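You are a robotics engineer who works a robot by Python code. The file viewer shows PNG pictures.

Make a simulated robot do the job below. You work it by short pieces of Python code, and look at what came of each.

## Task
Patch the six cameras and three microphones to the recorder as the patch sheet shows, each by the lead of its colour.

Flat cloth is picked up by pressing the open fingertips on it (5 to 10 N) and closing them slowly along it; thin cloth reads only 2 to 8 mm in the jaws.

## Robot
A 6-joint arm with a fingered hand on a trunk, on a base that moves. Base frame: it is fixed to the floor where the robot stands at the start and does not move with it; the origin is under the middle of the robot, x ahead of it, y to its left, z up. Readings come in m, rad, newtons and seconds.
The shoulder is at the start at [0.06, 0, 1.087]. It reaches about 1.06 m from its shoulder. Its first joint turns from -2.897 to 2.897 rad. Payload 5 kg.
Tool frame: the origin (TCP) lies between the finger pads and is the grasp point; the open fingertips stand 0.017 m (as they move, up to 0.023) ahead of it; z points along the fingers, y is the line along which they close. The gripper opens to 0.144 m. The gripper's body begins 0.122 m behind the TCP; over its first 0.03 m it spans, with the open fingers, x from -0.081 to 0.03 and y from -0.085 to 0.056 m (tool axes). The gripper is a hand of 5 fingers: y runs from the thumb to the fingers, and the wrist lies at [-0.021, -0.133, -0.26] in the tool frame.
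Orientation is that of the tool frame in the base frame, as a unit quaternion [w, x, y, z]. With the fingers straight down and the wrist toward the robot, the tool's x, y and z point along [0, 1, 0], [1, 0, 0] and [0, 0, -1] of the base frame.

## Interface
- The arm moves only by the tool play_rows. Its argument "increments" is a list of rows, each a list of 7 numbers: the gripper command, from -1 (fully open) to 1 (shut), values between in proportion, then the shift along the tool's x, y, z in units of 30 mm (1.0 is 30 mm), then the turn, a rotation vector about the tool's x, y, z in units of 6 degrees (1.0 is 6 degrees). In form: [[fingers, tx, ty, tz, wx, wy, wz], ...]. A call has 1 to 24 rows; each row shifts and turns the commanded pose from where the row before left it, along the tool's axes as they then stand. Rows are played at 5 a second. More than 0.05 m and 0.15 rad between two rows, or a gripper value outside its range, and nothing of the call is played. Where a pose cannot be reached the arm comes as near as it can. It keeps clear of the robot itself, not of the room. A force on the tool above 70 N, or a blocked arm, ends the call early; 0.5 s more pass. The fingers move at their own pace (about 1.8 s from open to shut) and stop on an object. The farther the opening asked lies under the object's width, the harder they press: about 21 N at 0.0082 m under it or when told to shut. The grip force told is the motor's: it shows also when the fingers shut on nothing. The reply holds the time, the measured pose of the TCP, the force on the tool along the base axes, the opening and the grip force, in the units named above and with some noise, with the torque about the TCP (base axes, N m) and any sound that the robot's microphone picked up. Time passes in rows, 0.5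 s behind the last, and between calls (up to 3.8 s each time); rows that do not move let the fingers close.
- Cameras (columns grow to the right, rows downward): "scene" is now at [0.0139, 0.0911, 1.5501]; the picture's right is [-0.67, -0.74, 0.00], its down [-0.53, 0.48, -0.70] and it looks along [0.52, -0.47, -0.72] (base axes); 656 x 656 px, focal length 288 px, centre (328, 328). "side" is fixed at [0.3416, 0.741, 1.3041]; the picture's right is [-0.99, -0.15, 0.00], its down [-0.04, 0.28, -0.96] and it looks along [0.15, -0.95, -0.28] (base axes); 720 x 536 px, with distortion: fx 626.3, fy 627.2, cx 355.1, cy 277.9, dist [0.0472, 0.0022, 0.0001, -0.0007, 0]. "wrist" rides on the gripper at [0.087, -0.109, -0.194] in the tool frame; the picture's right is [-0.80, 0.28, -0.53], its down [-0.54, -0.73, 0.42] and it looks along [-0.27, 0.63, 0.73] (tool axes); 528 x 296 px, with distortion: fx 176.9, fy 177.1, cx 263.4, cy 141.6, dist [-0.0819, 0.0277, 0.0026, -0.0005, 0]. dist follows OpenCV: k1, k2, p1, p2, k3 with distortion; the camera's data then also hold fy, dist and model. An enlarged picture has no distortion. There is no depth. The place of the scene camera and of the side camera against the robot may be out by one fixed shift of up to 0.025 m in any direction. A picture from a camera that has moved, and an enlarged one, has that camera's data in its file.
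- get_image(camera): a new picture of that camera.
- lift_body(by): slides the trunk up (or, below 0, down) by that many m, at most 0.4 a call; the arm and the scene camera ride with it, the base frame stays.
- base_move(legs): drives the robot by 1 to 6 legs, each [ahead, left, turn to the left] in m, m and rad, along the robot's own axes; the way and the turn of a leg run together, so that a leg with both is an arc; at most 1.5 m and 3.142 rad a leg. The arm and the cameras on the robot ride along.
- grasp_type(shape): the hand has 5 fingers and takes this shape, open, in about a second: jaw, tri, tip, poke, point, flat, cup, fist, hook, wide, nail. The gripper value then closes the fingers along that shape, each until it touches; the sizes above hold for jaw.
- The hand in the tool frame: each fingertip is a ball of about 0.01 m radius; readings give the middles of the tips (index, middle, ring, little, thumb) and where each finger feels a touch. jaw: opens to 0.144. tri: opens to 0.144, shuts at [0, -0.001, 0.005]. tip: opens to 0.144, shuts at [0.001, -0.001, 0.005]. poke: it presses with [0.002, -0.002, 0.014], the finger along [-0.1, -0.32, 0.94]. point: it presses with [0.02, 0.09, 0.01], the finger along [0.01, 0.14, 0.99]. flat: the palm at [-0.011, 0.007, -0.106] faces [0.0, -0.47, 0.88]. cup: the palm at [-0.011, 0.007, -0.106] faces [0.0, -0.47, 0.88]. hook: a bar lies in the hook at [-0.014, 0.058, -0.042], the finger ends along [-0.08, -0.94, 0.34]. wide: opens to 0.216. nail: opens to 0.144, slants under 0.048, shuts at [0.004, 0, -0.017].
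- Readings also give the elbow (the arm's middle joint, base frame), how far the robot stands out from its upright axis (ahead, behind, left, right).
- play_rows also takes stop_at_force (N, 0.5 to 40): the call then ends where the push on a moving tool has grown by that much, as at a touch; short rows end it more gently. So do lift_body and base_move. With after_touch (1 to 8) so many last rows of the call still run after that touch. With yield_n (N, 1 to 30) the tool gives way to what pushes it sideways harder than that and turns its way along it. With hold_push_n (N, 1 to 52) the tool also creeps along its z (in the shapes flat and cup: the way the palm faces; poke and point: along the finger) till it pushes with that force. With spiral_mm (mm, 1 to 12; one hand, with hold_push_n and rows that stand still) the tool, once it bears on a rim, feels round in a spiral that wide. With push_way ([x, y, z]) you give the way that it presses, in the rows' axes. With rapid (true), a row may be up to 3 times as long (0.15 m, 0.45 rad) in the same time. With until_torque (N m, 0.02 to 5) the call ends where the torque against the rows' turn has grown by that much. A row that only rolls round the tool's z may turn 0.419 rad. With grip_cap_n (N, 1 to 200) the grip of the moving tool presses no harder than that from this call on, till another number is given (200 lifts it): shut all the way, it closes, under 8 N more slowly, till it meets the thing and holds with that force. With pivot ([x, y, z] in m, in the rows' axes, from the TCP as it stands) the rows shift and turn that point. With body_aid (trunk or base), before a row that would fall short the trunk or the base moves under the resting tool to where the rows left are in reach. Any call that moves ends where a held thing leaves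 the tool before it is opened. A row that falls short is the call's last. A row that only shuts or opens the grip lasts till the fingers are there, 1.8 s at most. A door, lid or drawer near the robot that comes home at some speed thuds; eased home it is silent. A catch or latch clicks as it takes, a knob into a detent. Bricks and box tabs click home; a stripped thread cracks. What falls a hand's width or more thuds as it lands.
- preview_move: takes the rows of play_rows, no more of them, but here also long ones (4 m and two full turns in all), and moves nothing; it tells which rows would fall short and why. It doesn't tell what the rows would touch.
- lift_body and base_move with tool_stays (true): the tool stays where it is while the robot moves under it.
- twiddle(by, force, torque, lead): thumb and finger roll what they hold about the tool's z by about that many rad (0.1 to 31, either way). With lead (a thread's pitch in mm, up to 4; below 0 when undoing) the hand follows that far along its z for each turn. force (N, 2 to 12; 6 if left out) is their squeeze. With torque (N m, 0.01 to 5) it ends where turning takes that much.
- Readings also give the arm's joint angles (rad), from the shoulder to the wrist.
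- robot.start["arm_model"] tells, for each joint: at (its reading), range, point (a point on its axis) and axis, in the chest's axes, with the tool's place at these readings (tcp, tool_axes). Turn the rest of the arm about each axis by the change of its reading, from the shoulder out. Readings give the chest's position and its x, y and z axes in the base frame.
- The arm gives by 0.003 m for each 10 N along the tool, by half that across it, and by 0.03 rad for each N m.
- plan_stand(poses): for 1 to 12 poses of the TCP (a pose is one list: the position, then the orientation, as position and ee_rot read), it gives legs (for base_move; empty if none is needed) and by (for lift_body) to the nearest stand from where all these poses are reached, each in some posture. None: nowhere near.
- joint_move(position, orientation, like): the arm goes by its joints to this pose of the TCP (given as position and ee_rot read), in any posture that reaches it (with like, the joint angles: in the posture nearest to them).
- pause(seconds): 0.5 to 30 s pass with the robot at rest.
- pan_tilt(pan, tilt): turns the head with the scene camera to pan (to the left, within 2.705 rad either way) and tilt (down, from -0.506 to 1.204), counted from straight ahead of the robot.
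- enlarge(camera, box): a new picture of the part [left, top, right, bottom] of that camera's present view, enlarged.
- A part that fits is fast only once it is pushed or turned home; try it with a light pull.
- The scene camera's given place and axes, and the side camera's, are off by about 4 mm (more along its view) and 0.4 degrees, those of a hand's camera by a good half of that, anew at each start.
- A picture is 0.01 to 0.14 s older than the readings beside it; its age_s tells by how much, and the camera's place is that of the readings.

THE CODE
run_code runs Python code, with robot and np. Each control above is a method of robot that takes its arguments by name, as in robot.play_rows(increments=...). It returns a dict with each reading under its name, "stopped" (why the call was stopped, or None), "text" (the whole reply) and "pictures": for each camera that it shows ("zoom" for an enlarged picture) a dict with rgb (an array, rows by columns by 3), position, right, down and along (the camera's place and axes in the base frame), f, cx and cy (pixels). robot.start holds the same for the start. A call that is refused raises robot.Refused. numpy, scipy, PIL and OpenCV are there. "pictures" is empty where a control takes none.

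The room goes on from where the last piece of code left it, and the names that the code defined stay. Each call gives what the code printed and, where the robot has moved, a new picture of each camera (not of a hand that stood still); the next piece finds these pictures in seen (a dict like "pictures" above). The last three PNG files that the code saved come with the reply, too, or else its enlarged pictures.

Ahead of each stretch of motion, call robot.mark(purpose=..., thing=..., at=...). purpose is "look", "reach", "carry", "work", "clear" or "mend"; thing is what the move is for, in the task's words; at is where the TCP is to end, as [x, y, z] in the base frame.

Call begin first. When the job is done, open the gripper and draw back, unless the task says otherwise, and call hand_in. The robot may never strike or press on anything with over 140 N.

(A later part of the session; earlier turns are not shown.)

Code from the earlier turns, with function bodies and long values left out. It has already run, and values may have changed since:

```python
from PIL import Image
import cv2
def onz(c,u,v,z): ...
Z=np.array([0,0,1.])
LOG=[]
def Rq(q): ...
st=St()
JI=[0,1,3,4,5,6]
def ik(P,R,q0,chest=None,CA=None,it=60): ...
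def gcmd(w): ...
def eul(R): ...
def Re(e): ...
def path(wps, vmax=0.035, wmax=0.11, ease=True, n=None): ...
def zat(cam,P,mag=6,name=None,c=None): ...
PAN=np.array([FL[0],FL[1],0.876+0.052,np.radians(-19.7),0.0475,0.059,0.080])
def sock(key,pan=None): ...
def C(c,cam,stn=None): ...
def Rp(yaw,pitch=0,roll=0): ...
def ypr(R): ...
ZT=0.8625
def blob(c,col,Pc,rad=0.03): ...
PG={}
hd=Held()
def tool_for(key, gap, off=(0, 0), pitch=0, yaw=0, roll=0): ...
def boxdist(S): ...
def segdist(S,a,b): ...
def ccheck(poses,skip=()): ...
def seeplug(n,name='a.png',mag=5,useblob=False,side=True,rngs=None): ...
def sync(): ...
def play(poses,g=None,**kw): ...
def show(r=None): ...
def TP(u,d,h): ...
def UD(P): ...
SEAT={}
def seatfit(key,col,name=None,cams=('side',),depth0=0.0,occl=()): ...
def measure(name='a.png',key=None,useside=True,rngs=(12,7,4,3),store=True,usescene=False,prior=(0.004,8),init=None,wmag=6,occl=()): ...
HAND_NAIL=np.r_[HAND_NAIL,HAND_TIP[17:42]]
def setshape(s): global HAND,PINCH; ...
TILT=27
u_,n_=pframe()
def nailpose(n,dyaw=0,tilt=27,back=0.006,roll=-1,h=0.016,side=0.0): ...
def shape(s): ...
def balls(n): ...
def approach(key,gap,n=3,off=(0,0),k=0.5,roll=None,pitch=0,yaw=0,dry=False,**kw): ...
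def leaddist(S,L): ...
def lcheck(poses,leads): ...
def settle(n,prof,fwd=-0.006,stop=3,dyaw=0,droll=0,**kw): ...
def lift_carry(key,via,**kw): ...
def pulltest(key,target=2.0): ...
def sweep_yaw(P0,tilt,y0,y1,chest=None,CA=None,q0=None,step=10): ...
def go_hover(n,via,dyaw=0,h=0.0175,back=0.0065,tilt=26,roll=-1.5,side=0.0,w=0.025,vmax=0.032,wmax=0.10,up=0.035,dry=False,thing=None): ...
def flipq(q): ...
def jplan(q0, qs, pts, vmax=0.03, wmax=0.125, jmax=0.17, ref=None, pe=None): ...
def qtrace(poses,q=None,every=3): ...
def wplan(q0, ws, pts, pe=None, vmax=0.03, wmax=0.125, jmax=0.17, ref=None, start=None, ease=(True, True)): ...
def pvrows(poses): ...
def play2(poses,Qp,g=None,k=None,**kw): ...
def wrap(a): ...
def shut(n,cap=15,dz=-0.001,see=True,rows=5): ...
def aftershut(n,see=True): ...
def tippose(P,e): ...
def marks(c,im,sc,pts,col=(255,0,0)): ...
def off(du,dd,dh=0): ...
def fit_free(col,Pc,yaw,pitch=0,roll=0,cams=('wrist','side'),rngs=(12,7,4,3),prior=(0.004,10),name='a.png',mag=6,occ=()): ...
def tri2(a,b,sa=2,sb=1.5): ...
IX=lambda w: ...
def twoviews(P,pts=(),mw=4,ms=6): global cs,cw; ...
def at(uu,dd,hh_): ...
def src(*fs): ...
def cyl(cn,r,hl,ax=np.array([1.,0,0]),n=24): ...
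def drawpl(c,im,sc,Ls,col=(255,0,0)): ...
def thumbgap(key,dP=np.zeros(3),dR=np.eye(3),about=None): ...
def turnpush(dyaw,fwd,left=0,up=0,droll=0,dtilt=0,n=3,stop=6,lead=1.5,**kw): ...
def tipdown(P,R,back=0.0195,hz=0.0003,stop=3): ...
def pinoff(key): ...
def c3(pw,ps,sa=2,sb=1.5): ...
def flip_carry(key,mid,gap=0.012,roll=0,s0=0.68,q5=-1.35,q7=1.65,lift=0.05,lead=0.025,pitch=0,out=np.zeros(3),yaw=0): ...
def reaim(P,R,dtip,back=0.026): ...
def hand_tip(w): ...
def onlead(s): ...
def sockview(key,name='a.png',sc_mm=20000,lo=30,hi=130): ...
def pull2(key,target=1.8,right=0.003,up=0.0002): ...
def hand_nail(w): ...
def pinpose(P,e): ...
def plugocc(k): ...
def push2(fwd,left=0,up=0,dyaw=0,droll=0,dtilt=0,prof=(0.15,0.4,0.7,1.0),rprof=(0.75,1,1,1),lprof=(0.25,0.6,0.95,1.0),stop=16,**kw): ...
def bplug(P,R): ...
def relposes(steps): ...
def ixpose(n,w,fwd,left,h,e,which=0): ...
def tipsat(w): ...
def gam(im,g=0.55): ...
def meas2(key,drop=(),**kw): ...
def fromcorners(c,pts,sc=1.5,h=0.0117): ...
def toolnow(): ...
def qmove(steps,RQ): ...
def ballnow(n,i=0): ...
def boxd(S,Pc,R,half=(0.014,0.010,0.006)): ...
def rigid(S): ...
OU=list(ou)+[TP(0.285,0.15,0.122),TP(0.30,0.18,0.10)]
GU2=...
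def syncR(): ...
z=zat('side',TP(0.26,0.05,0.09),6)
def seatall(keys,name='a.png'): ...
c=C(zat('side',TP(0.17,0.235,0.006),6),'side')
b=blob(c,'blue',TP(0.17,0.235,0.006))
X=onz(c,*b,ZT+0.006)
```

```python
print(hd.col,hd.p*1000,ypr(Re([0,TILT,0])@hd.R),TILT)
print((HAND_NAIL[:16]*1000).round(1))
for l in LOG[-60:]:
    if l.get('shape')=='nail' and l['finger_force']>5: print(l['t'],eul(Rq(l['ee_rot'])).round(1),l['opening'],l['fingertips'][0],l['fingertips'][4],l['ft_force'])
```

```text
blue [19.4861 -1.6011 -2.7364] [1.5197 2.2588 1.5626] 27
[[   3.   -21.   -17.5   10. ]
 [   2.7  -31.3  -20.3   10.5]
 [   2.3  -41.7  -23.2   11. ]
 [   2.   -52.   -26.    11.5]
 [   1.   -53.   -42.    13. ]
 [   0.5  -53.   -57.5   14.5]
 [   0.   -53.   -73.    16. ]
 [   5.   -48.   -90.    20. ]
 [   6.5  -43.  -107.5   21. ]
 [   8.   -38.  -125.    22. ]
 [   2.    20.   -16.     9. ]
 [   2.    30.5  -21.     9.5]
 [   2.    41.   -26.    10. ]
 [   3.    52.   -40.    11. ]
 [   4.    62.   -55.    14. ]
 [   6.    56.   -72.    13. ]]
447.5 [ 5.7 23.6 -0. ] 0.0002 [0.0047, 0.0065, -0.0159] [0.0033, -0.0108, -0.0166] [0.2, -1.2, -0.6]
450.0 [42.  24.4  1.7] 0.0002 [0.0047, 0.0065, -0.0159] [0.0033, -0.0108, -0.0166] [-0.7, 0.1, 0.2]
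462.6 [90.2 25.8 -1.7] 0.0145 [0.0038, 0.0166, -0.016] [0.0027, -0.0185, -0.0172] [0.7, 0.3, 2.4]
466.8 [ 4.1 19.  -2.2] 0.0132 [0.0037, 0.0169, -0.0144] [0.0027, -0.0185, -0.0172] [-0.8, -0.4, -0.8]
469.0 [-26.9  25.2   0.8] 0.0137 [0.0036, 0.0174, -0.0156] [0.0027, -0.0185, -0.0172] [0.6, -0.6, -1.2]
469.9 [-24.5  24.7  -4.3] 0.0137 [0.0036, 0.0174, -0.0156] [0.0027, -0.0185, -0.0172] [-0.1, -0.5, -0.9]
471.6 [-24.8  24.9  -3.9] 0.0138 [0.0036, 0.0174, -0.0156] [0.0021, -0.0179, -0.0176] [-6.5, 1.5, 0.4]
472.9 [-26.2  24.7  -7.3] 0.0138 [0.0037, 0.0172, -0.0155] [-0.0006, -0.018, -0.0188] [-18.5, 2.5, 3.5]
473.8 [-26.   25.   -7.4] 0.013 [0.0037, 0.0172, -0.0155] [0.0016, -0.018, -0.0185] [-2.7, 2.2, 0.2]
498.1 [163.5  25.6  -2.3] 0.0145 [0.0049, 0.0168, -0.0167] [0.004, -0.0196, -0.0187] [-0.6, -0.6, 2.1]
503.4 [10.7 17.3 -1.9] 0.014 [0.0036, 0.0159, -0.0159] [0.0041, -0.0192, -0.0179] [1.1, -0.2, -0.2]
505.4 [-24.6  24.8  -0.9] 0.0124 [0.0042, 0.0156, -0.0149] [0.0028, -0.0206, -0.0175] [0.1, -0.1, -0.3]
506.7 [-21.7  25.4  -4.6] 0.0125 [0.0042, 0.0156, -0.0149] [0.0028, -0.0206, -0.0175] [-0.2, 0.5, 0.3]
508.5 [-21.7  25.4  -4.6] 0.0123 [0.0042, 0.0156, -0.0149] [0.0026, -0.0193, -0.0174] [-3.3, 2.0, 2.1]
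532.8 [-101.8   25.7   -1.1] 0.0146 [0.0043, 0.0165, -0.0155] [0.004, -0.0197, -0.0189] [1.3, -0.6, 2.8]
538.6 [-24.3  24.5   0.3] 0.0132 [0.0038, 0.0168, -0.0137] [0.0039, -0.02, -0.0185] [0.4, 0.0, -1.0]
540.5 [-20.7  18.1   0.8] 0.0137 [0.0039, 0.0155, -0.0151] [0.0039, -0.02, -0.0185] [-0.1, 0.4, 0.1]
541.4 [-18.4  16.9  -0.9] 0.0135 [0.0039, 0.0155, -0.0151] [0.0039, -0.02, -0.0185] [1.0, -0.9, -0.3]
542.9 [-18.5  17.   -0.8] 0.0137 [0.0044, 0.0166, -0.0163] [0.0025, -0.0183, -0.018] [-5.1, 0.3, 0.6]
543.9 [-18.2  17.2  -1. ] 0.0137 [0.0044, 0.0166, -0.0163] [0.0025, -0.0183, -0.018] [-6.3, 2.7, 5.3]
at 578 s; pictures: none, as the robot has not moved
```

```python
def nbdist(S,k):
    col,P,R=SEAT[k]; d=boxd(S,P-R@[0.014,0,0],R); return np.minimum(d,segdist(S,P-R@[0.028,0,0],P-R@[0.038,0,0])-0.0033)
def gripclear(key,gt,bx,bz,depth,pitch,roll=0,yaw=0,hy=0,nb=('U3','U5'),w=0.0137):
    Rw=Rp(np.degrees(PAN[3])+yaw,pitch,roll); Rt=Rw@Re([hy,gt,0]); P=sock(key)+n_*depth-Rw@[0.010,0,0]
    T=P+Rw@[bx,0,bz]-Rt@np.array([0.0035,-0.0015,-0.017]); H=HAND_NAIL.copy(); H[:7,1]+=0.0015*np.array([1,1,1,1,.8,.6,.3]); H[10:15,1]-=0.003*np.array([1,1,1,.8,.5])
    S=np.c_[T+H[:,:3]@Rt.T,H[:,3]]; o=[nbdist(S,k) for k in nb]
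    return [(round(d.min()*1000,1),int(d.argmin())) for d in o]+[round(boxdist(S).min()*1000,1)],eul(Rt).round(0)
print('last try',gripclear('U4',25,-0.0205,0.006,0.0031,-7.5,roll=0))
for gt in (25,31,36):
  for bx in (-0.0225,-0.026):
    for pitch in (0,-3):
      print(gt,bx,pitch,[gripclear('U4',gt,bx,0.006,d,pitch) for d in (0.003,0.0055)])
```

```text
last try ([(np.float64(-0.6), 2), (np.float64(3.0), 12), np.float64(17.0)], array([-19.,  18.,  -0.]))
25 -0.0225 0 [([(np.float64(-3.2), 2), (np.float64(0.1), 12), np.float64(20.2)], array([-19.,  25.,   0.])), ([(np.float64(-4.4), 2), (np.float64(-0.9), 12), np.float64(17.7)], array([-19.,  25.,   0.]))]
25 -0.0225 -3 [([(np.float64(-1.9), 2), (np.float64(1.5), 12), np.float64(19.8)], array([-19.,  22.,  -0.])), ([(np.float64(-2.9), 2), (np.float64(0.7), 12), np.float64(17.3)], array([-19.,  22.,  -0.]))]
25 -0.026 0 [([(np.float64(-0.7), 2), (np.float64(2.3), 12), np.float64(23.7)], array([-19.,  25.,   0.])), ([(np.float64(-2.5), 2), (np.float64(0.7), 12), np.float64(21.2)], array([-19.,  25.,   0.]))]
25 -0.026 -3 [([(np.float64(0.3), 2), (np.float64(3.4), 12), np.float64(23.3)], array([-19.,  22.,  -0.])), ([(np.float64(-1.3), 2), (np.float64(2.1), 12), np.float64(20.8)], array([-19.,  22.,  -0.]))]
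31 -0.0225 0 [([(np.float64(-3.1), 2), (np.float64(0.1), 12), np.float64(20.2)], array([-19.,  31.,  -0.])), ([(np.float64(-4.6), 2), (np.float64(-1.2), 12), np.float64(17.7)], array([-19.,  31.,  -0.]))]
31 -0.0225 -3 [([(np.float64(-2.0), 2), (np.float64(1.3), 12), np.float64(19.8)], array([-19.,  28.,   0.])), ([(np.float64(-3.1), 2), (np.float64(0.4), 12), np.float64(17.3)], array([-19.,  28.,   0.]))]
31 -0.026 0 [([(np.float64(-0.7), 3), (np.float64(2.4), 12), np.float64(23.7)], array([-19.,  31.,  -0.])), ([(np.float64(-2.5), 2), (np.float64(0.7), 12), np.float64(21.2)], array([-19.,  31.,  -0.]))]
31 -0.026 -3 [([(np.float64(0.3), 2), (np.float64(3.4), 12), np.float64(23.3)], array([-19.,  28.,   0.])), ([(np.float64(-1.3), 2), (np.float64(2.0), 12), np.float64(20.8)], array([-19.,  28.,   0.]))]
36 -0.0225 0 [([(np.float64(-3.2), 2), (np.float64(0.0), 12), np.float64(20.2)], array([-19.,  36.,  -0.])), ([(np.float64(-4.7), 2), (np.float64(-1.4), 12), np.float64(17.7)], array([-19.,  36.,  -0.]))]
36 -0.0225 -3 [([(np.float64(-2.1), 2), (np.float64(1.2), 12), np.float64(19.8)], array([-19.,  33.,  -0.])), ([(np.float64(-3.3), 2), (np.float64(0.1), 12), np.float64(17.3)], array([-19.,  33.,  -0.]))]
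36 -0.026 0 [([(np.float64(-1.2), 3), (np.float64(2.5), 12), np.float64(23.7)], array([-19.,  36.,  -0.])), ([(np.float64(-2.4), 2), (np.float64(0.7), 12), np.float64(21.2)], array([-19.,  36.,  -0.]))]
36 -0.026 -3 [([(np.float64(0.4), 2), (np.float64(3.5), 12), np.float64(23.3)], array([-19.,  33.,  -0.])), ([(np.float64(-1.3), 2), (np.float64(1.9), 12), np.float64(20.8)], array([-19.,  33.,  -0.]))]
at 578 s; pictures: none, as the robot has not moved
```

```python
sync(); n='blue1'
setshape('nail'); P,e=nailpose(n,0,h=0.0195,back=0.0115,tilt=29,roll=-3); setshape('tip')
q,er=ik(P,Re(e),st.q); print(UD(P),e,q[JI].round(2),er)
mid=st.cp+(P-st.cp)*[0.75,0.75,0]+Z*0.040
poses=path([(st.cp+(P-st.cp)*[0.12,0.12,0]+Z*0.022,[-5,15,0]),(mid,[-23,25,-2])],vmax=0.025,wmax=0.10)
ccheck(poses); print(UD(mid))
robot.mark(purpose='reach',thing='blue lead, plug',at=list(P))
r=play(poses,g=gcmd(0.075),grip_cap_n=200); shape('nail'); show()
poses=path([(P+Z*0.03,e),(P+Z*0.006,e)],vmax=0.007,wmax=0.04)+[(P+Z*0.0018,Re(e)),(P,Re(e))]
print(len(poses)); ccheck(poses)
```

```text
[0.1491 0.2367 0.0032] [np.float64(-28.871478215657497), 29, -3] [-0.18  0.4   2.16 -1.35  1.24  2.84] 8.904141284170338e-07
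rows 7, box 238 mm (row 6, ball 43), plugs 197 mm (row 6, ball 43), table 21, joint step 0.07, ik err 0.0000, q [-0.18  0.17  0.    2.22 -1.28  1.28  2.55]
[0.1435 0.2546 0.0713]
t 581.1 p [ 0.5232 -0.108   0.9315] eul [-22.9  25.2  -2.1] | off cmd (in,right,up) 0.4 -0.6 0.6 | F back -0.2 right 0.3 up 0.0 | open 0.1354 grip 0.0
  tips [-0.0004, 0.0789, 0.005] [0.0, -0.0808, 0.0034] touch None q [-0.176  0.176  2.222 -1.285  1.271  2.557]
14
rows 14, box 212 mm (row 13, ball 42), plugs 187 mm (row 6, ball 1), table 9, joint step 0.04, ik err 0.0001, q [-0.18  0.4   0.    2.16 -1.35  1.24  2.84]
at 581 s; pictures: scene, wrist, side
```

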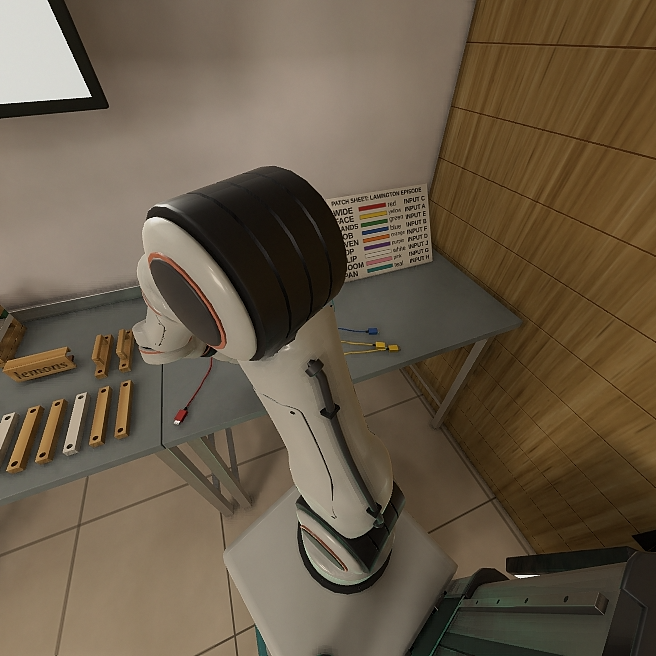

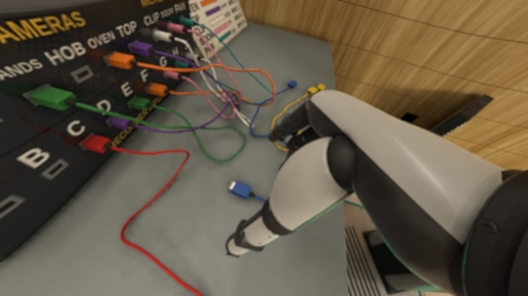

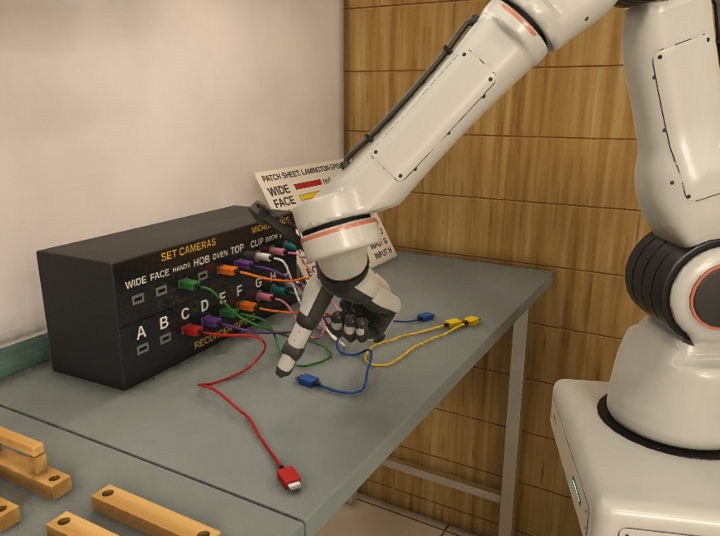

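```python
r=play(poses,gcmd(0.026),stop_at_force=5); show(); seeplug('blue1')
```

```text
t 587.0 p [ 0.539  -0.1189  0.8633] eul [-28.8  28.9  -2.9] | off cmd (in,right,up) 0.9 -1.1 0.4 | F back -0.4 right -0.4 up 0.4 | open 0.0263 grip 0.0
  tips [0.0043, 0.0239, -0.0155] [0.0019, -0.0236, -0.0179] touch None q [-0.18   0.405  2.159 -1.347  1.232  2.841]
blue1 moved [-0.1 -1.6  0. ] yaw -28.8 pts 84 err 0.32
   index ball from plug middle (fwd,left,over table) [-10.2 -21.8  20.3]
   thumb ball from plug middle (fwd,left,over table) [-12.3  25.8  19.1]
at 587 s; pictures: scene, wrist, side, a.png
```

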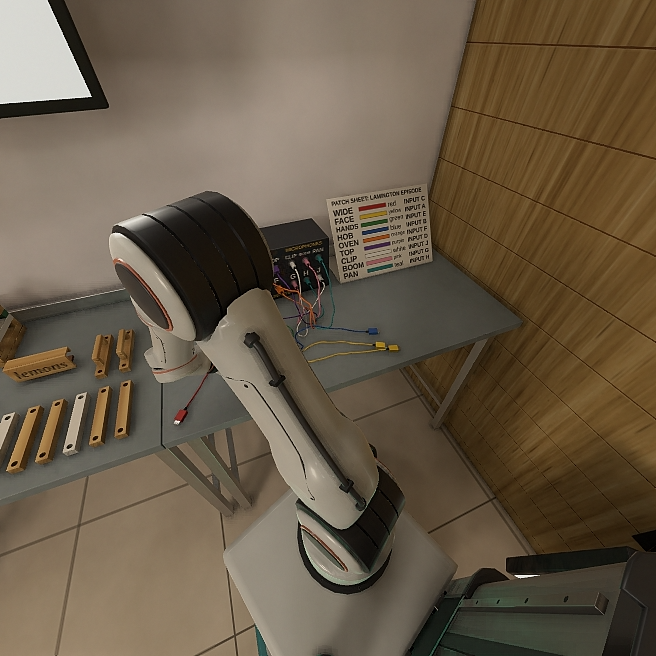

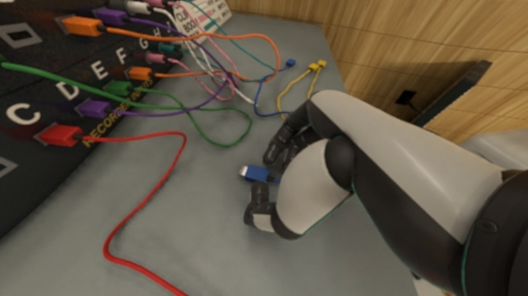

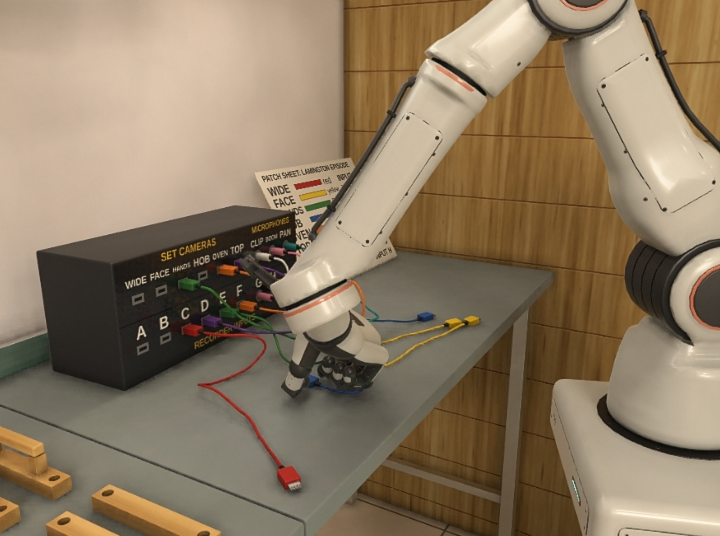

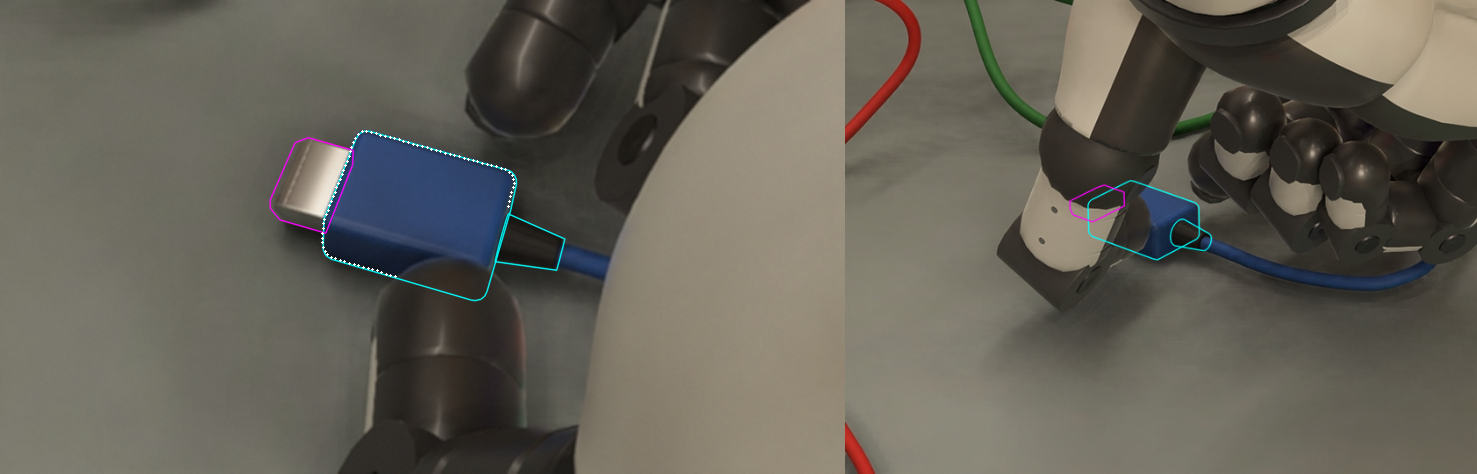

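```python
for l in LOG:
    if l.get('shape')=='nail' and l['finger_force']>5 and l['t']>300:
        p=np.array(l['position']); R=Rq(l['ee_rot']); hs=[(p+R@np.array(l['fingertips'][i]))[2]-ZT for i in (0,4)]
        if max(hs)<0.02: print(l['t'],UD(p).round(3),eul(R).round(1),l['opening'],np.round(np.array(hs)*1000,1),l['ft_force'],l.get('touch'))
```

```text
312.3 [ 0.463  0.241 -0.005] [116.4  25.8  -1.6] 0.0154 [11.4 12.7] [0.7, 0.0, 0.1] [[0.0052, 0.0104, -0.0159], None, None, None, [0.0026, -0.0129, -0.0177]]
396.6 [ 0.146  0.228 -0.006] [71.2 25.7 -1.1] 0.015 [10.8 12.6] [0.3, 0.3, 0.1] [[0.0041, 0.0088, -0.0162], None, None, None, [0.0019, -0.013, -0.0169]]
416.5 [ 0.503  0.147 -0.003] [-0.1 16.3 -2. ] 0.0002 [12.6 14.3] [0.4, 0.8, 0.1] None
462.6 [ 0.221  0.258 -0.004] [90.2 25.8 -1.7] 0.0145 [12.5 12.2] [0.7, 0.3, 2.4] [[0.0035, 0.0091, -0.0157], None, None, None, [0.0032, -0.0122, -0.0159]]
498.1 [-0.018  0.345 -0.005] [163.5  25.6  -2.3] 0.0145 [12.5 12.6] [-0.6, -0.6, 2.1] [[0.0045, 0.0094, -0.0154], None, None, None, [0.0013, -0.0126, -0.0146]]
532.8 [ 0.581  0.235 -0.006] [-101.8   25.7   -1.1] 0.0146 [10.1 12.4] [1.3, -0.6, 2.8] [[0.0038, 0.0097, -0.0153], None, None, None, [0.0013, -0.0132, -0.0146]]
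at 587 s; pictures: none, as the robot has not moved
```

```python
sync()
r=settle('blue1',[(None,0.017),(None,0.0148),(None,0.0132),(None,0.0124)],fwd=-0.011)
if not r['stopped'] and abs(balls('blue1')[0][1]+balls('blue1')[1][1])<0.004:
    shut('blue1',cap=15,dz=0.0); print(np.round(np.array(balls('blue1'))*1000,1))
```

```text
t 588.0 p [ 0.5376 -0.1216  0.8568] eul [-28.8  28.9  -2.9] | off cmd (in,right,up) 0.2 -0.1 0.7 | F back -0.1 right -0.6 up 1.3 | open 0.0263 grip 0.2
  tips [0.0043, 0.0239, -0.0155] [0.0036, -0.024, -0.0179] touch [None, None, None, None, [-0.0038, -0.0281, -0.0074]] q [-0.175  0.414  2.164 -1.353  1.218  2.859]
balls [[-10.1, -24.8, 13.8], [-10.7, 23.2, 13.4]]
t 589.9 p [ 0.5377 -0.1217  0.8565] eul [-28.7  28.9  -3. ] | off cmd (in,right,up) 0.4 -0.0 0.4 | F back 0.1 right -0.0 up 0.3 | open 0.0156 grip 6.8
  tips [0.0035, 0.0173, -0.0159] [0.0026, -0.0196, -0.0178] touch [[0.0043, 0.0094, -0.0163], None, None, None, [0.0025, -0.0094, -0.0164]] q [-0.175  0.415  2.164 -1.353  1.218  2.859]
blue1 moved [0.9 0.5 0. ] yaw -25.6 pts 67 err 0.26
   index ball from plug middle (fwd,left,over table) [-12.2 -16.6  13.2]
   thumb ball from plug middle (fwd,left,over table) [-11.   20.3  12.8]
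 finger 0 in plug frame: touch [-25.1  -8.8   7.6] ball [-26.2 -16.6   7.2]
 finger 4 in plug frame: touch [-25.2  10.    5.9] ball [-25.   20.3   6.8]
plug in tool [22.2 -1.7  1.6]
[[-12.2 -16.6  13.2]
 [-11.   20.3  12.8]]
at 590 s; pictures: scene, wrist, side, a.png
```

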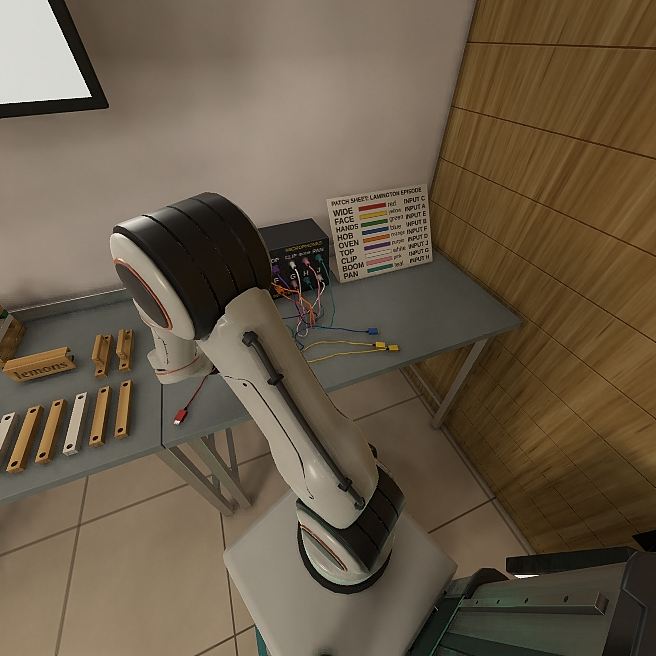

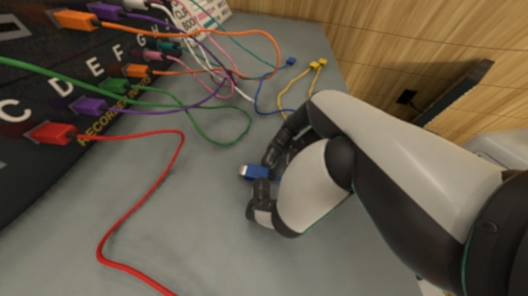

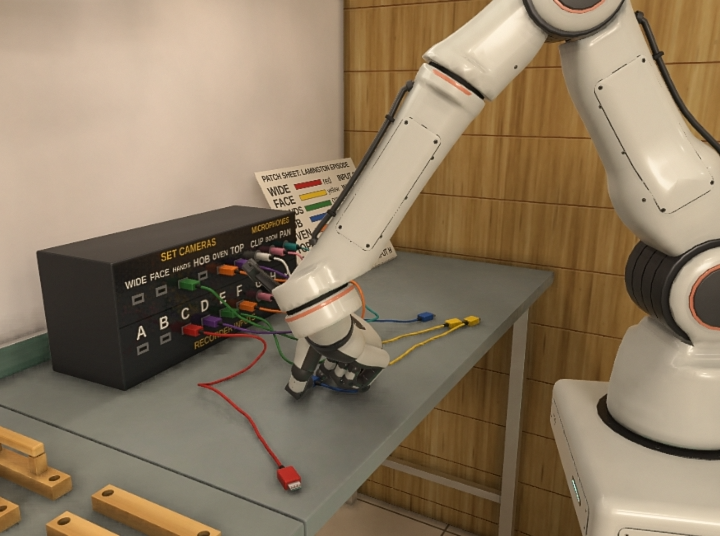

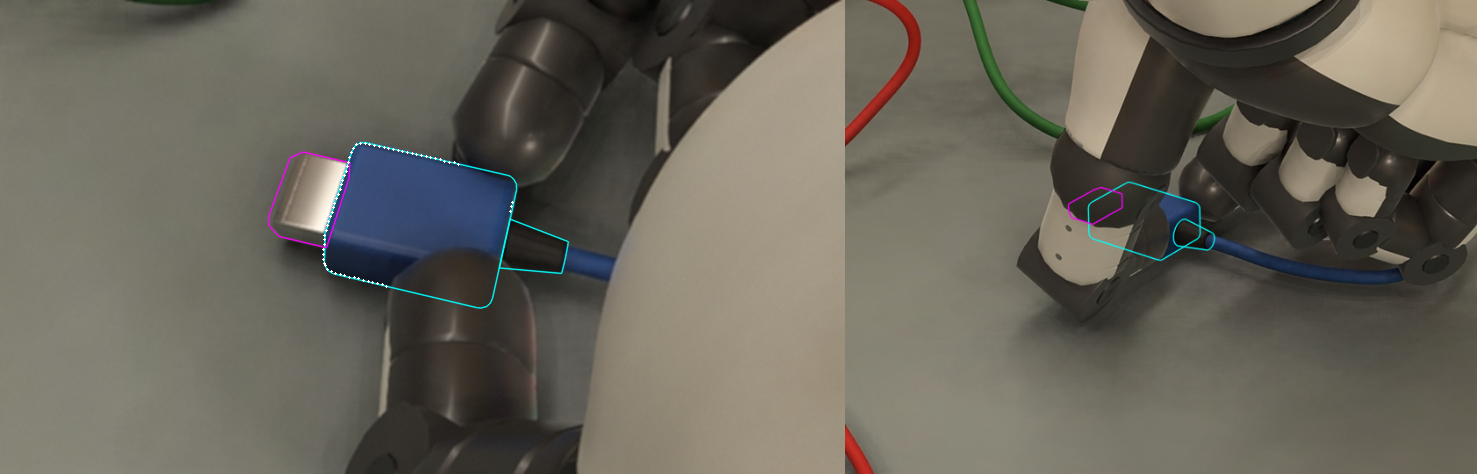

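```python
key='U4'; sync()
P,R=measure()
Pt,Rt=tool_for(key,0.011); print(eul(Rt),UD(Pt))
via=[(TP(0.156,0.215,0.055),[-27,28,-3]),(TP(0.174,0.14,0.122),[-24,28,-3])]
poses=lift_carry(key,via,gap=0.011,vmax=0.022)
lcheck(poses[-8:],[OU,GU2])
```

```text
plug in tool [22.4 -1.1  2.2] ypr in grip [ 4.6 -1.5  3.3] pts [83, 26] err mm 0.04 wrist shift [ 0.2 -0.2  0.5]
[-21.8626  28.7216  -3.6398] [0.184  0.0418 0.1262]
rows 14, box 36 mm (row 13, ball 0), plugs 0 mm (row 13, ball 2), table 21, joint step 0.07, ik err 0.0001, q [ 0.04  0.51  0.    1.61 -1.33  1.29  2.25]
end [0.184 0.042 0.126] [-21.9  28.7  -3.6]
leads [[69, 85], [60, 75], [48, 57], [35, 39], [24, 21], [16, 6], [12, 4], [12, 5]]
at 590 s; pictures: scene, wrist, side, a.png
```

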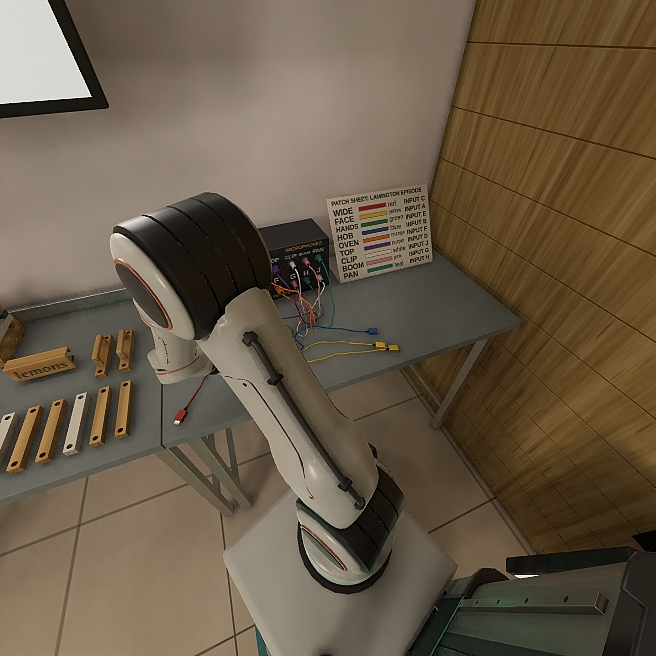

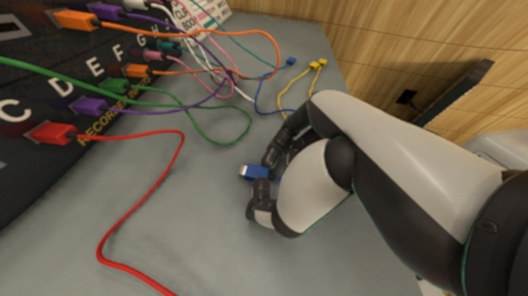

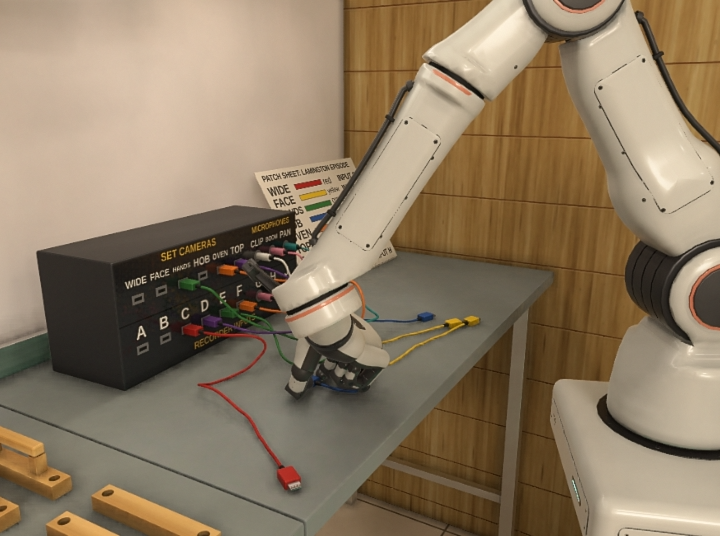

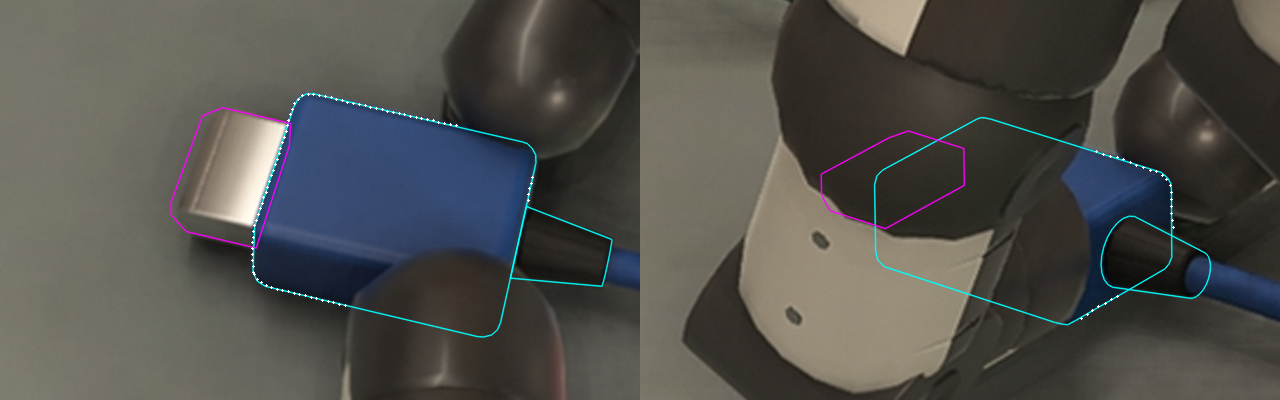

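```python
def carry3(key,via,gap=0.013,pitch=-3,roll=0,yaw=0,off=(0,0),lead=0.02,vmax=0.022,wmax=0.11,lift=True):
    Pt,Rt=tool_for(key,gap,off,pitch=pitch,roll=roll,yaw=yaw); et=eul(Rt); p0=st.cp.copy()
    pre=[(p0+Z*0.004,st.cR),(p0+Z*0.011,st.cR)] if lift else []
    if lift: st.cp=pre[-1][0]
    try: poses=pre+path([(np.array(p),e) for p,e in via]+[(Pt-n_*lead+Z*0.002,et),(Pt,et)],vmax,wmax)
    finally: st.cp=p0
    m=ccheck(poses); print('end',UD(Pt).round(3),et.round(1)); return poses,m
poses,m=carry3(key,via,gap=0.013,pitch=-3,off=(0,0.001))
assert m[2]<0.001
robot.mark(purpose='carry',thing='blue lead, plug to HOB',at=list(poses[-1][0]))
r=play(poses,1,grip_cap_n=15); show(); P,R=meas2(key,['L5']); bplug(P,R)
```

```text
rows 16, box 37 mm (row 15, ball 0), plugs 3 mm (row 15, ball 2), table 6, joint step 0.08, ik err 0.0001, q [ 0.05  0.52  0.    1.57 -1.3   1.34  2.15]
end [0.184 0.044 0.129] [-21.8  25.7  -3.8]
t 594.3 p [ 0.7094 -0.2137  0.9885] eul [-22.   25.9  -3.6] | off cmd (in,right,up) 0.4 -1.8 -0.0 | F back -0.2 right -0.3 up -0.1 | open 0.015 grip 6.6
  tips [0.0035, 0.0173, -0.0159] [0.0045, -0.0194, -0.0177] touch [[0.0043, 0.0103, -0.0161], None, None, None, [0.0036, -0.0098, -0.0159]] q [ 0.045  0.515  1.574 -1.304  1.339  2.152]
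station fix [-0.1  1.2  1.8  2.6  0.6 -0.9] ['U2'] [('L3', 63), ('L4', 29), ('L6', 35), ('U3', 84), ('U5', 36), ('U6', 31)]
plug in tool [21.4 -1.6 -0.4] ypr in grip [ 1.8 -0.4  5.7] pts [76, 35] err mm 0.05 wrist shift [0.4 0.1 0.1]
tip vs U4: right -2.0 up 3.1 gap 14.6 mm | yaw -2.9 pitch -1.5 roll 2.5
  ball 0 [-23.7 -17.5   7.3] world [14.1 48.9 10.6]
  ball 4 [-22.4  19.2   5.7] world [-22.5  45.8  10.5]
at 594 s; pictures: scene, wrist, side, a.png
```

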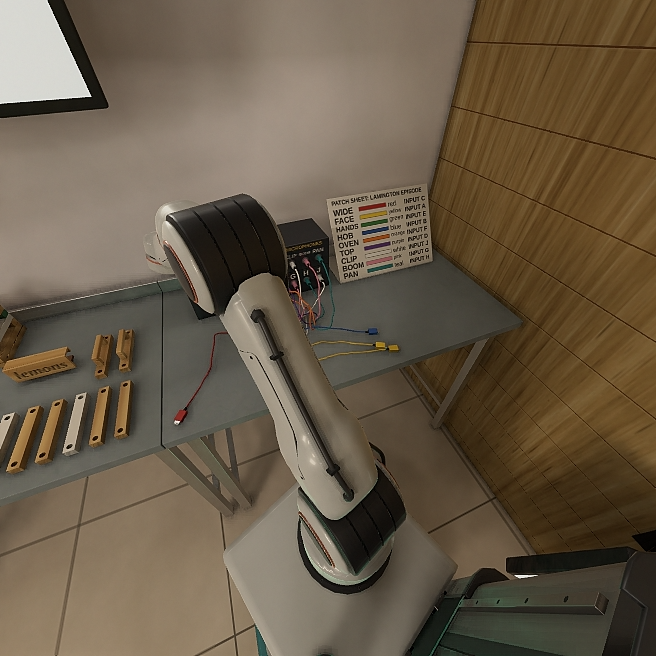

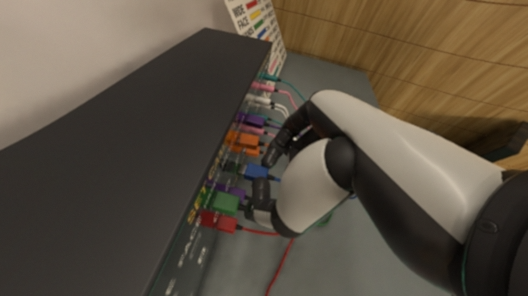

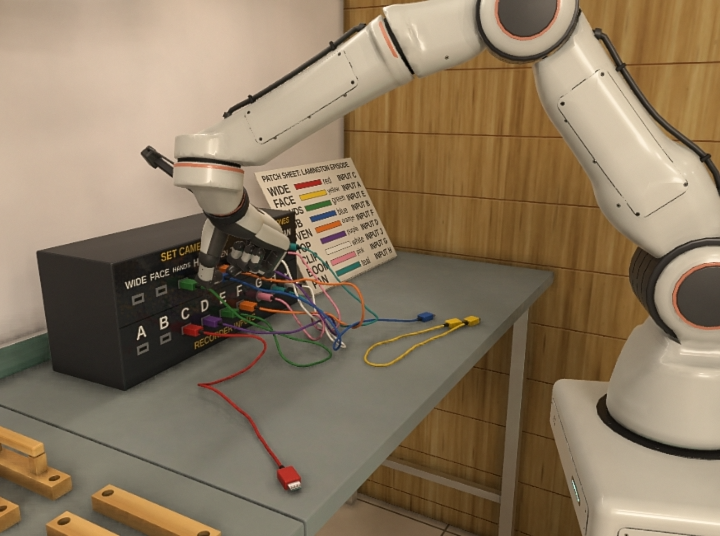

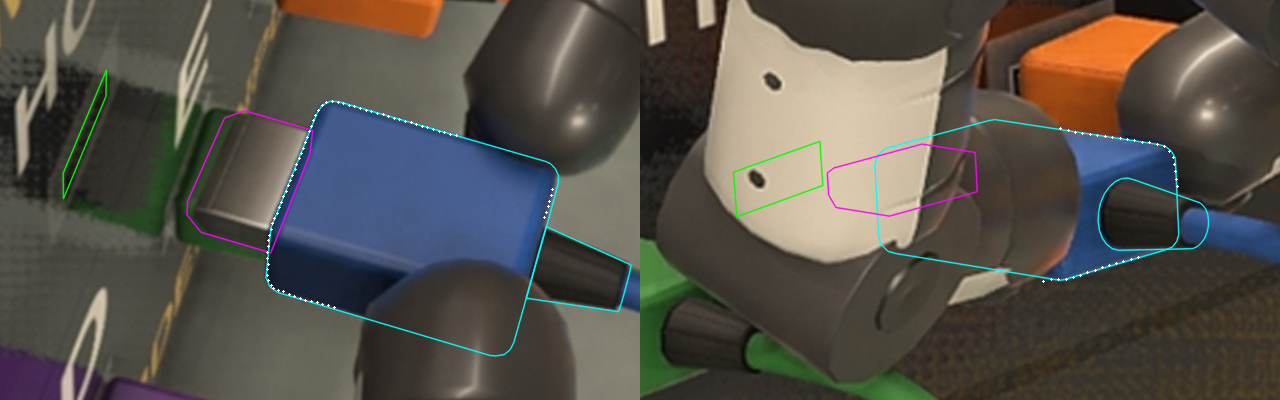

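```python
print([(l['t'],l['finger_force'],l['opening']) for l in LOG if l.get('shape')=='nail' and l['finger_force']>3 and l['t']>390])
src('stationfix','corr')
z=zat('side',sock('U4')-n_*0.035,6); Image.fromarray(cv2.resize(z['rgb'],None,fx=1.5,fy=1.5,interpolation=cv2.INTER_CUBIC)).save('b.png')
z=zat('wrist',sock('U4')-n_*0.025,3); Image.fromarray(cv2.resize(z['rgb'],None,fx=2,fy=2,interpolation=cv2.INTER_CUBIC)).save('c.png')
```

```text
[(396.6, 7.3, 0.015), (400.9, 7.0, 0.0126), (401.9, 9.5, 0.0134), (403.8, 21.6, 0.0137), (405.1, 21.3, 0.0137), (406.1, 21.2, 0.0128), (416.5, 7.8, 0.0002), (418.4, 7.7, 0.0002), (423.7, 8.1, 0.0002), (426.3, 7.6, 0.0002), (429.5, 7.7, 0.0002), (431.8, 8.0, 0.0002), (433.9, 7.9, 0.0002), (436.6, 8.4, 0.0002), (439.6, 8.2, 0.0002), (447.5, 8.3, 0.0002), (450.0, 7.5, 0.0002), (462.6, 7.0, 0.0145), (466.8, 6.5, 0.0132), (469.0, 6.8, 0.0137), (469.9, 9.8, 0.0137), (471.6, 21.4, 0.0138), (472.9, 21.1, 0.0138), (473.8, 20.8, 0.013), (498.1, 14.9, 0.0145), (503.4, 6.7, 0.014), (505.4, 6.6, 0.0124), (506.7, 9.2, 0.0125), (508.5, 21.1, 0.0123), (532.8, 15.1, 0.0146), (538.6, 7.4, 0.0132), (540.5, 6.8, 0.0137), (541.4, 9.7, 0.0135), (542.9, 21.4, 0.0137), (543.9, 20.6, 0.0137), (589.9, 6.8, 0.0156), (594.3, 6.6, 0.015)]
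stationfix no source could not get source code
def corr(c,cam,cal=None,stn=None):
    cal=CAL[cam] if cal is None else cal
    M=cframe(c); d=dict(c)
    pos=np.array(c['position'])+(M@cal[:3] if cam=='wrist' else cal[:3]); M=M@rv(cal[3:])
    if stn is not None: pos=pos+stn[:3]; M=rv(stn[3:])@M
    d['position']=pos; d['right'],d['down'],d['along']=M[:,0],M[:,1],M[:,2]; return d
at 594 s; pictures: b.png, c.png
```

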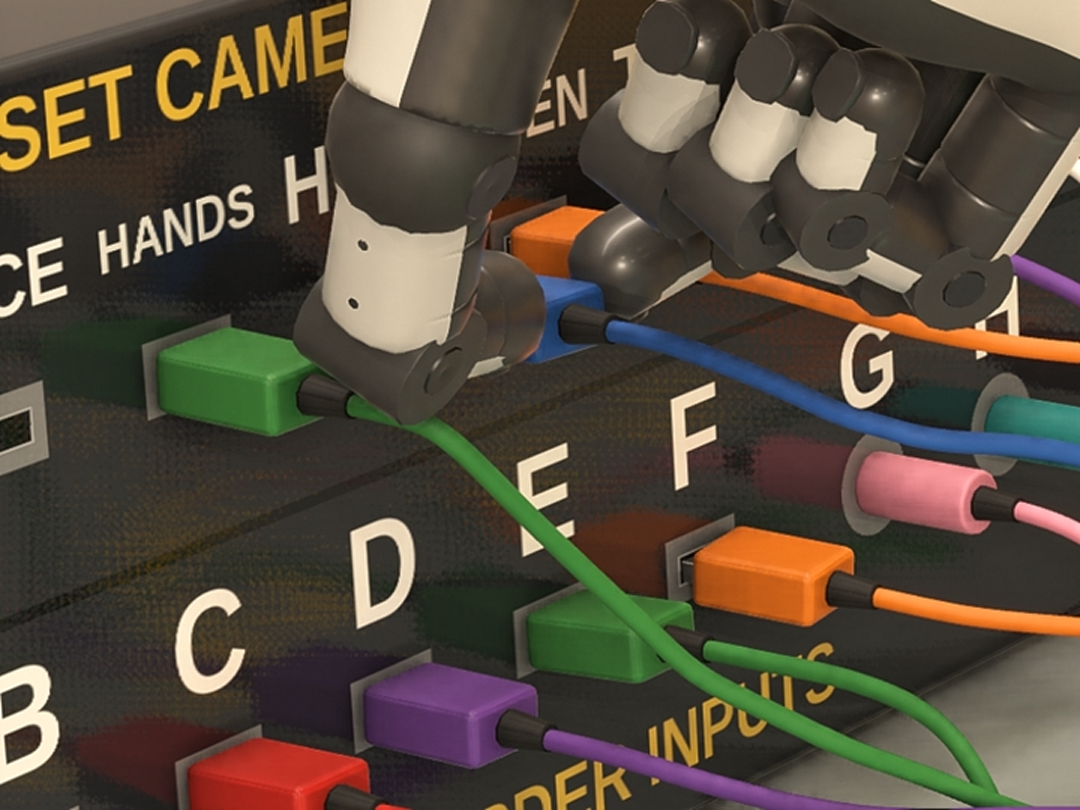

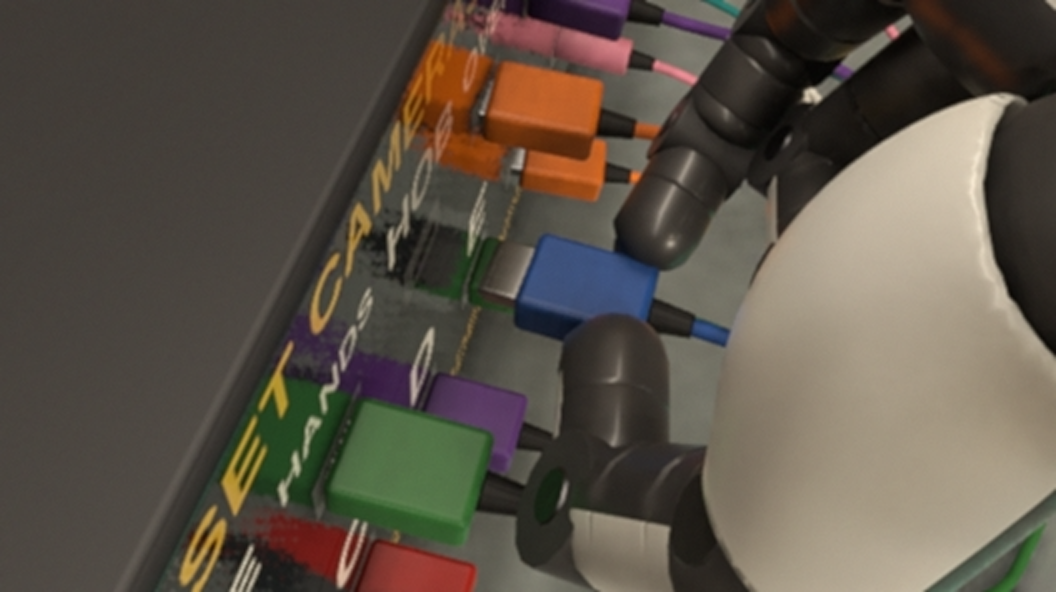

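```python
def clr(key,depth,pitch,roll,yaw=0,nb=('U3','U5')):
    T,Rt=tool_for(key,-depth,pitch=pitch,roll=roll,yaw=yaw); H=HAND_NAIL.copy(); H[:7,1]+=0.0015*np.array([1,1,1,1,.8,.6,.3]); H[10:15,1]-=0.003*np.array([1,1,1,.8,.5])
    S=np.c_[T+H[:,:3]@Rt.T,H[:,3]]; o=[nbdist(S,k) for k in nb]
    return [float(round(d.min()*1000,1)) for d in o],eul(Rt).round(1).tolist()
for k in range(2): P,R=meas2(key,['L5'])
for pitch in (-3,-5):
  for roll in (0,1.5,3):
    print(pitch,roll,[clr(key,d,pitch,roll) for d in (-0.0025,0.003,0.0055)])
```

```text
station fix [-0.1  1.2  1.8  2.6  0.5 -0.8] ['U2'] [('L3', 63), ('L4', 29), ('L6', 35), ('U3', 84), ('U5', 36), ('U6', 31)]
plug in tool [21.5 -1.7 -0.6] ypr in grip [ 1.8 -0.1  6. ] pts [76, 34] err mm 0.04 wrist shift [0.4 0.1 0.1]
tip vs U4: right -2.1 up 3.4 gap 14.6 mm | yaw -2.9 pitch -1.2 roll 2.7
station fix [-0.1  1.2  1.8  2.6  0.6 -0.9] ['U2'] [('L3', 63), ('L4', 29), ('L6', 35), ('U3', 84), ('U5', 36), ('U6', 31)]
plug in tool [21.5 -1.7 -0.6] ypr in grip [ 1.9 -0.   6. ] pts [76, 34] err mm 0.05 wrist shift [0.4 0.1 0.1]
tip vs U4: right -2.1 up 3.4 gap 14.6 mm | yaw -2.8 pitch -1.2 roll 2.8
-3 0 [([-2.8, 9.7], [-17.8, 24.1, -6.7]), ([-5.0, 6.9], [-17.8, 24.1, -6.7]), ([-6.5, 6.0], [-17.8, 24.1, -6.7])]
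-3 1.5 [([-1.6, 8.9], [-18.6, 24.1, -5.0]), ([-4.3, 5.9], [-18.6, 24.1, -5.0]), ([-5.5, 5.0], [-18.6, 24.1, -5.0])]
-3 3 [([-0.3, 8.2], [-19.3, 24.1, -3.4]), ([-3.4, 5.0], [-19.3, 24.1, -3.4]), ([-4.6, 4.0], [-19.3, 24.1, -3.4])]
-5 0 [([-1.6, 10.4], [-17.9, 22.1, -6.6]), ([-4.3, 7.8], [-17.9, 22.1, -6.6]), ([-5.5, 7.1], [-17.9, 22.1, -6.6])]
-5 1.5 [([-0.4, 9.5], [-18.6, 22.1, -5.0]), ([-3.5, 6.8], [-18.6, 22.1, -5.0]), ([-4.5, 6.0], [-18.6, 22.1, -5.0])]
-5 3 [([0.9, 8.7], [-19.3, 22.1, -3.4]), ([-2.6, 5.9], [-19.3, 22.1, -3.4]), ([-3.5, 5.0], [-19.3, 22.1, -3.4])]
at 594 s; pictures: a.png
```

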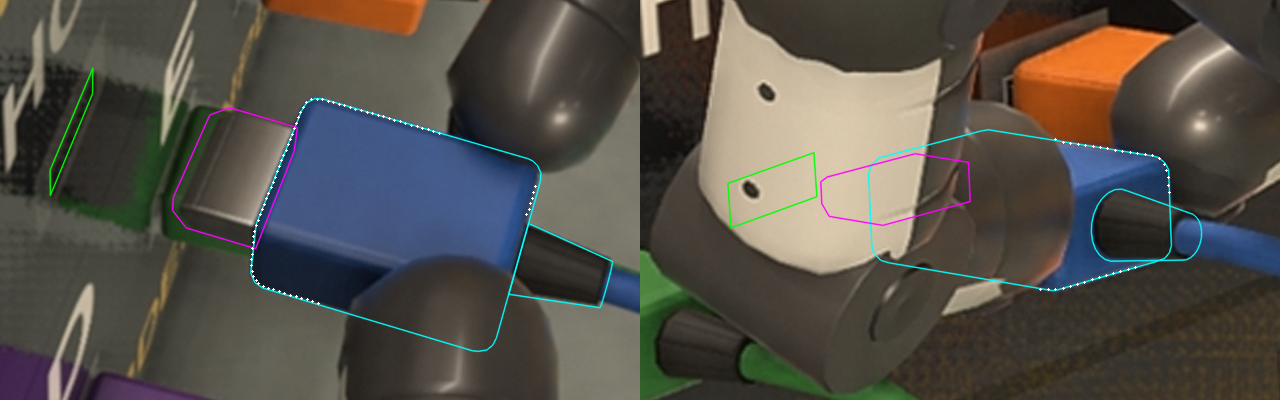

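```python
sync()
robot.mark(purpose='carry',thing='blue lead, plug into HOB',at=list(tool_for(key,-0.010)[0]))
r=approach(key,0.003,n=4,k=0.7,roll=3,pitch=-4,yaw=0,off=(0,0.0003),grip_cap_n=200,stop_at_force=4); P,R=meas2(key,['L5']); bplug(P,R)
z=zat('side',sock('U4')-n_*0.025,6); Image.fromarray(cv2.resize(z['rgb'],None,fx=1.5,fy=1.5,interpolation=cv2.INTER_CUBIC)).save('b.png')
z=zat('wrist',sock('U4')-n_*0.02,3); Image.fromarray(cv2.resize(z['rgb'],None,fx=2,fy=2,interpolation=cv2.INTER_CUBIC)).save('c.png')
```

```text
seated: [-19.3  23.1  -3.4] rows 1, box 10 mm (row 0, ball 0), plugs -5 mm (row 0, ball 2), table 133, joint step 0.13, ik err 0.0000, q [ 0.08  0.59  0.    1.45 -1.27  1.34  2.02]
t 595.5 p [ 0.7176 -0.2203  0.9867] eul [-19.1  22.5  -3.7] | off cmd (in,right,up) -0.5 -1.3 -0.0 | F back 0.7 right 0.7 up 0.5 | open 0.0144 grip 10.0
  tips [0.0035, 0.0173, -0.0159] [0.003, -0.0191, -0.0176] touch [[0.0031, 0.0096, -0.0151], None, None, None, [0.0032, -0.0102, -0.0165]] q [ 0.07   0.543  1.517 -1.271  1.332  2.037]
station fix [ 0.2  0.7  0.   0.9 -0.4 -0.1] [] [('L3', 68), ('L4', 21), ('L6', 19), ('U3', 65), ('U5', 36), ('U6', 33)]
plug in tool [21.9 -1.4  0.8] ypr in grip [ 3.2 -0.6  5.3] pts [79, 30] err mm 0.05 wrist shift [0.6 0.2 0.1]
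tip vs U4: right 0.2 up -1.4 gap 3.4 mm | yaw 1.3 pitch -5.2 roll 2.0
  ball 0 [-25.  -16.7   7.9] world [17.9 37.2  9. ]
  ball 4 [-24.2  19.7   5.8] world [-18.5  37.3   8.2]
at 596 s; pictures: scene, wrist, side, a.png, b.png, c.png
```

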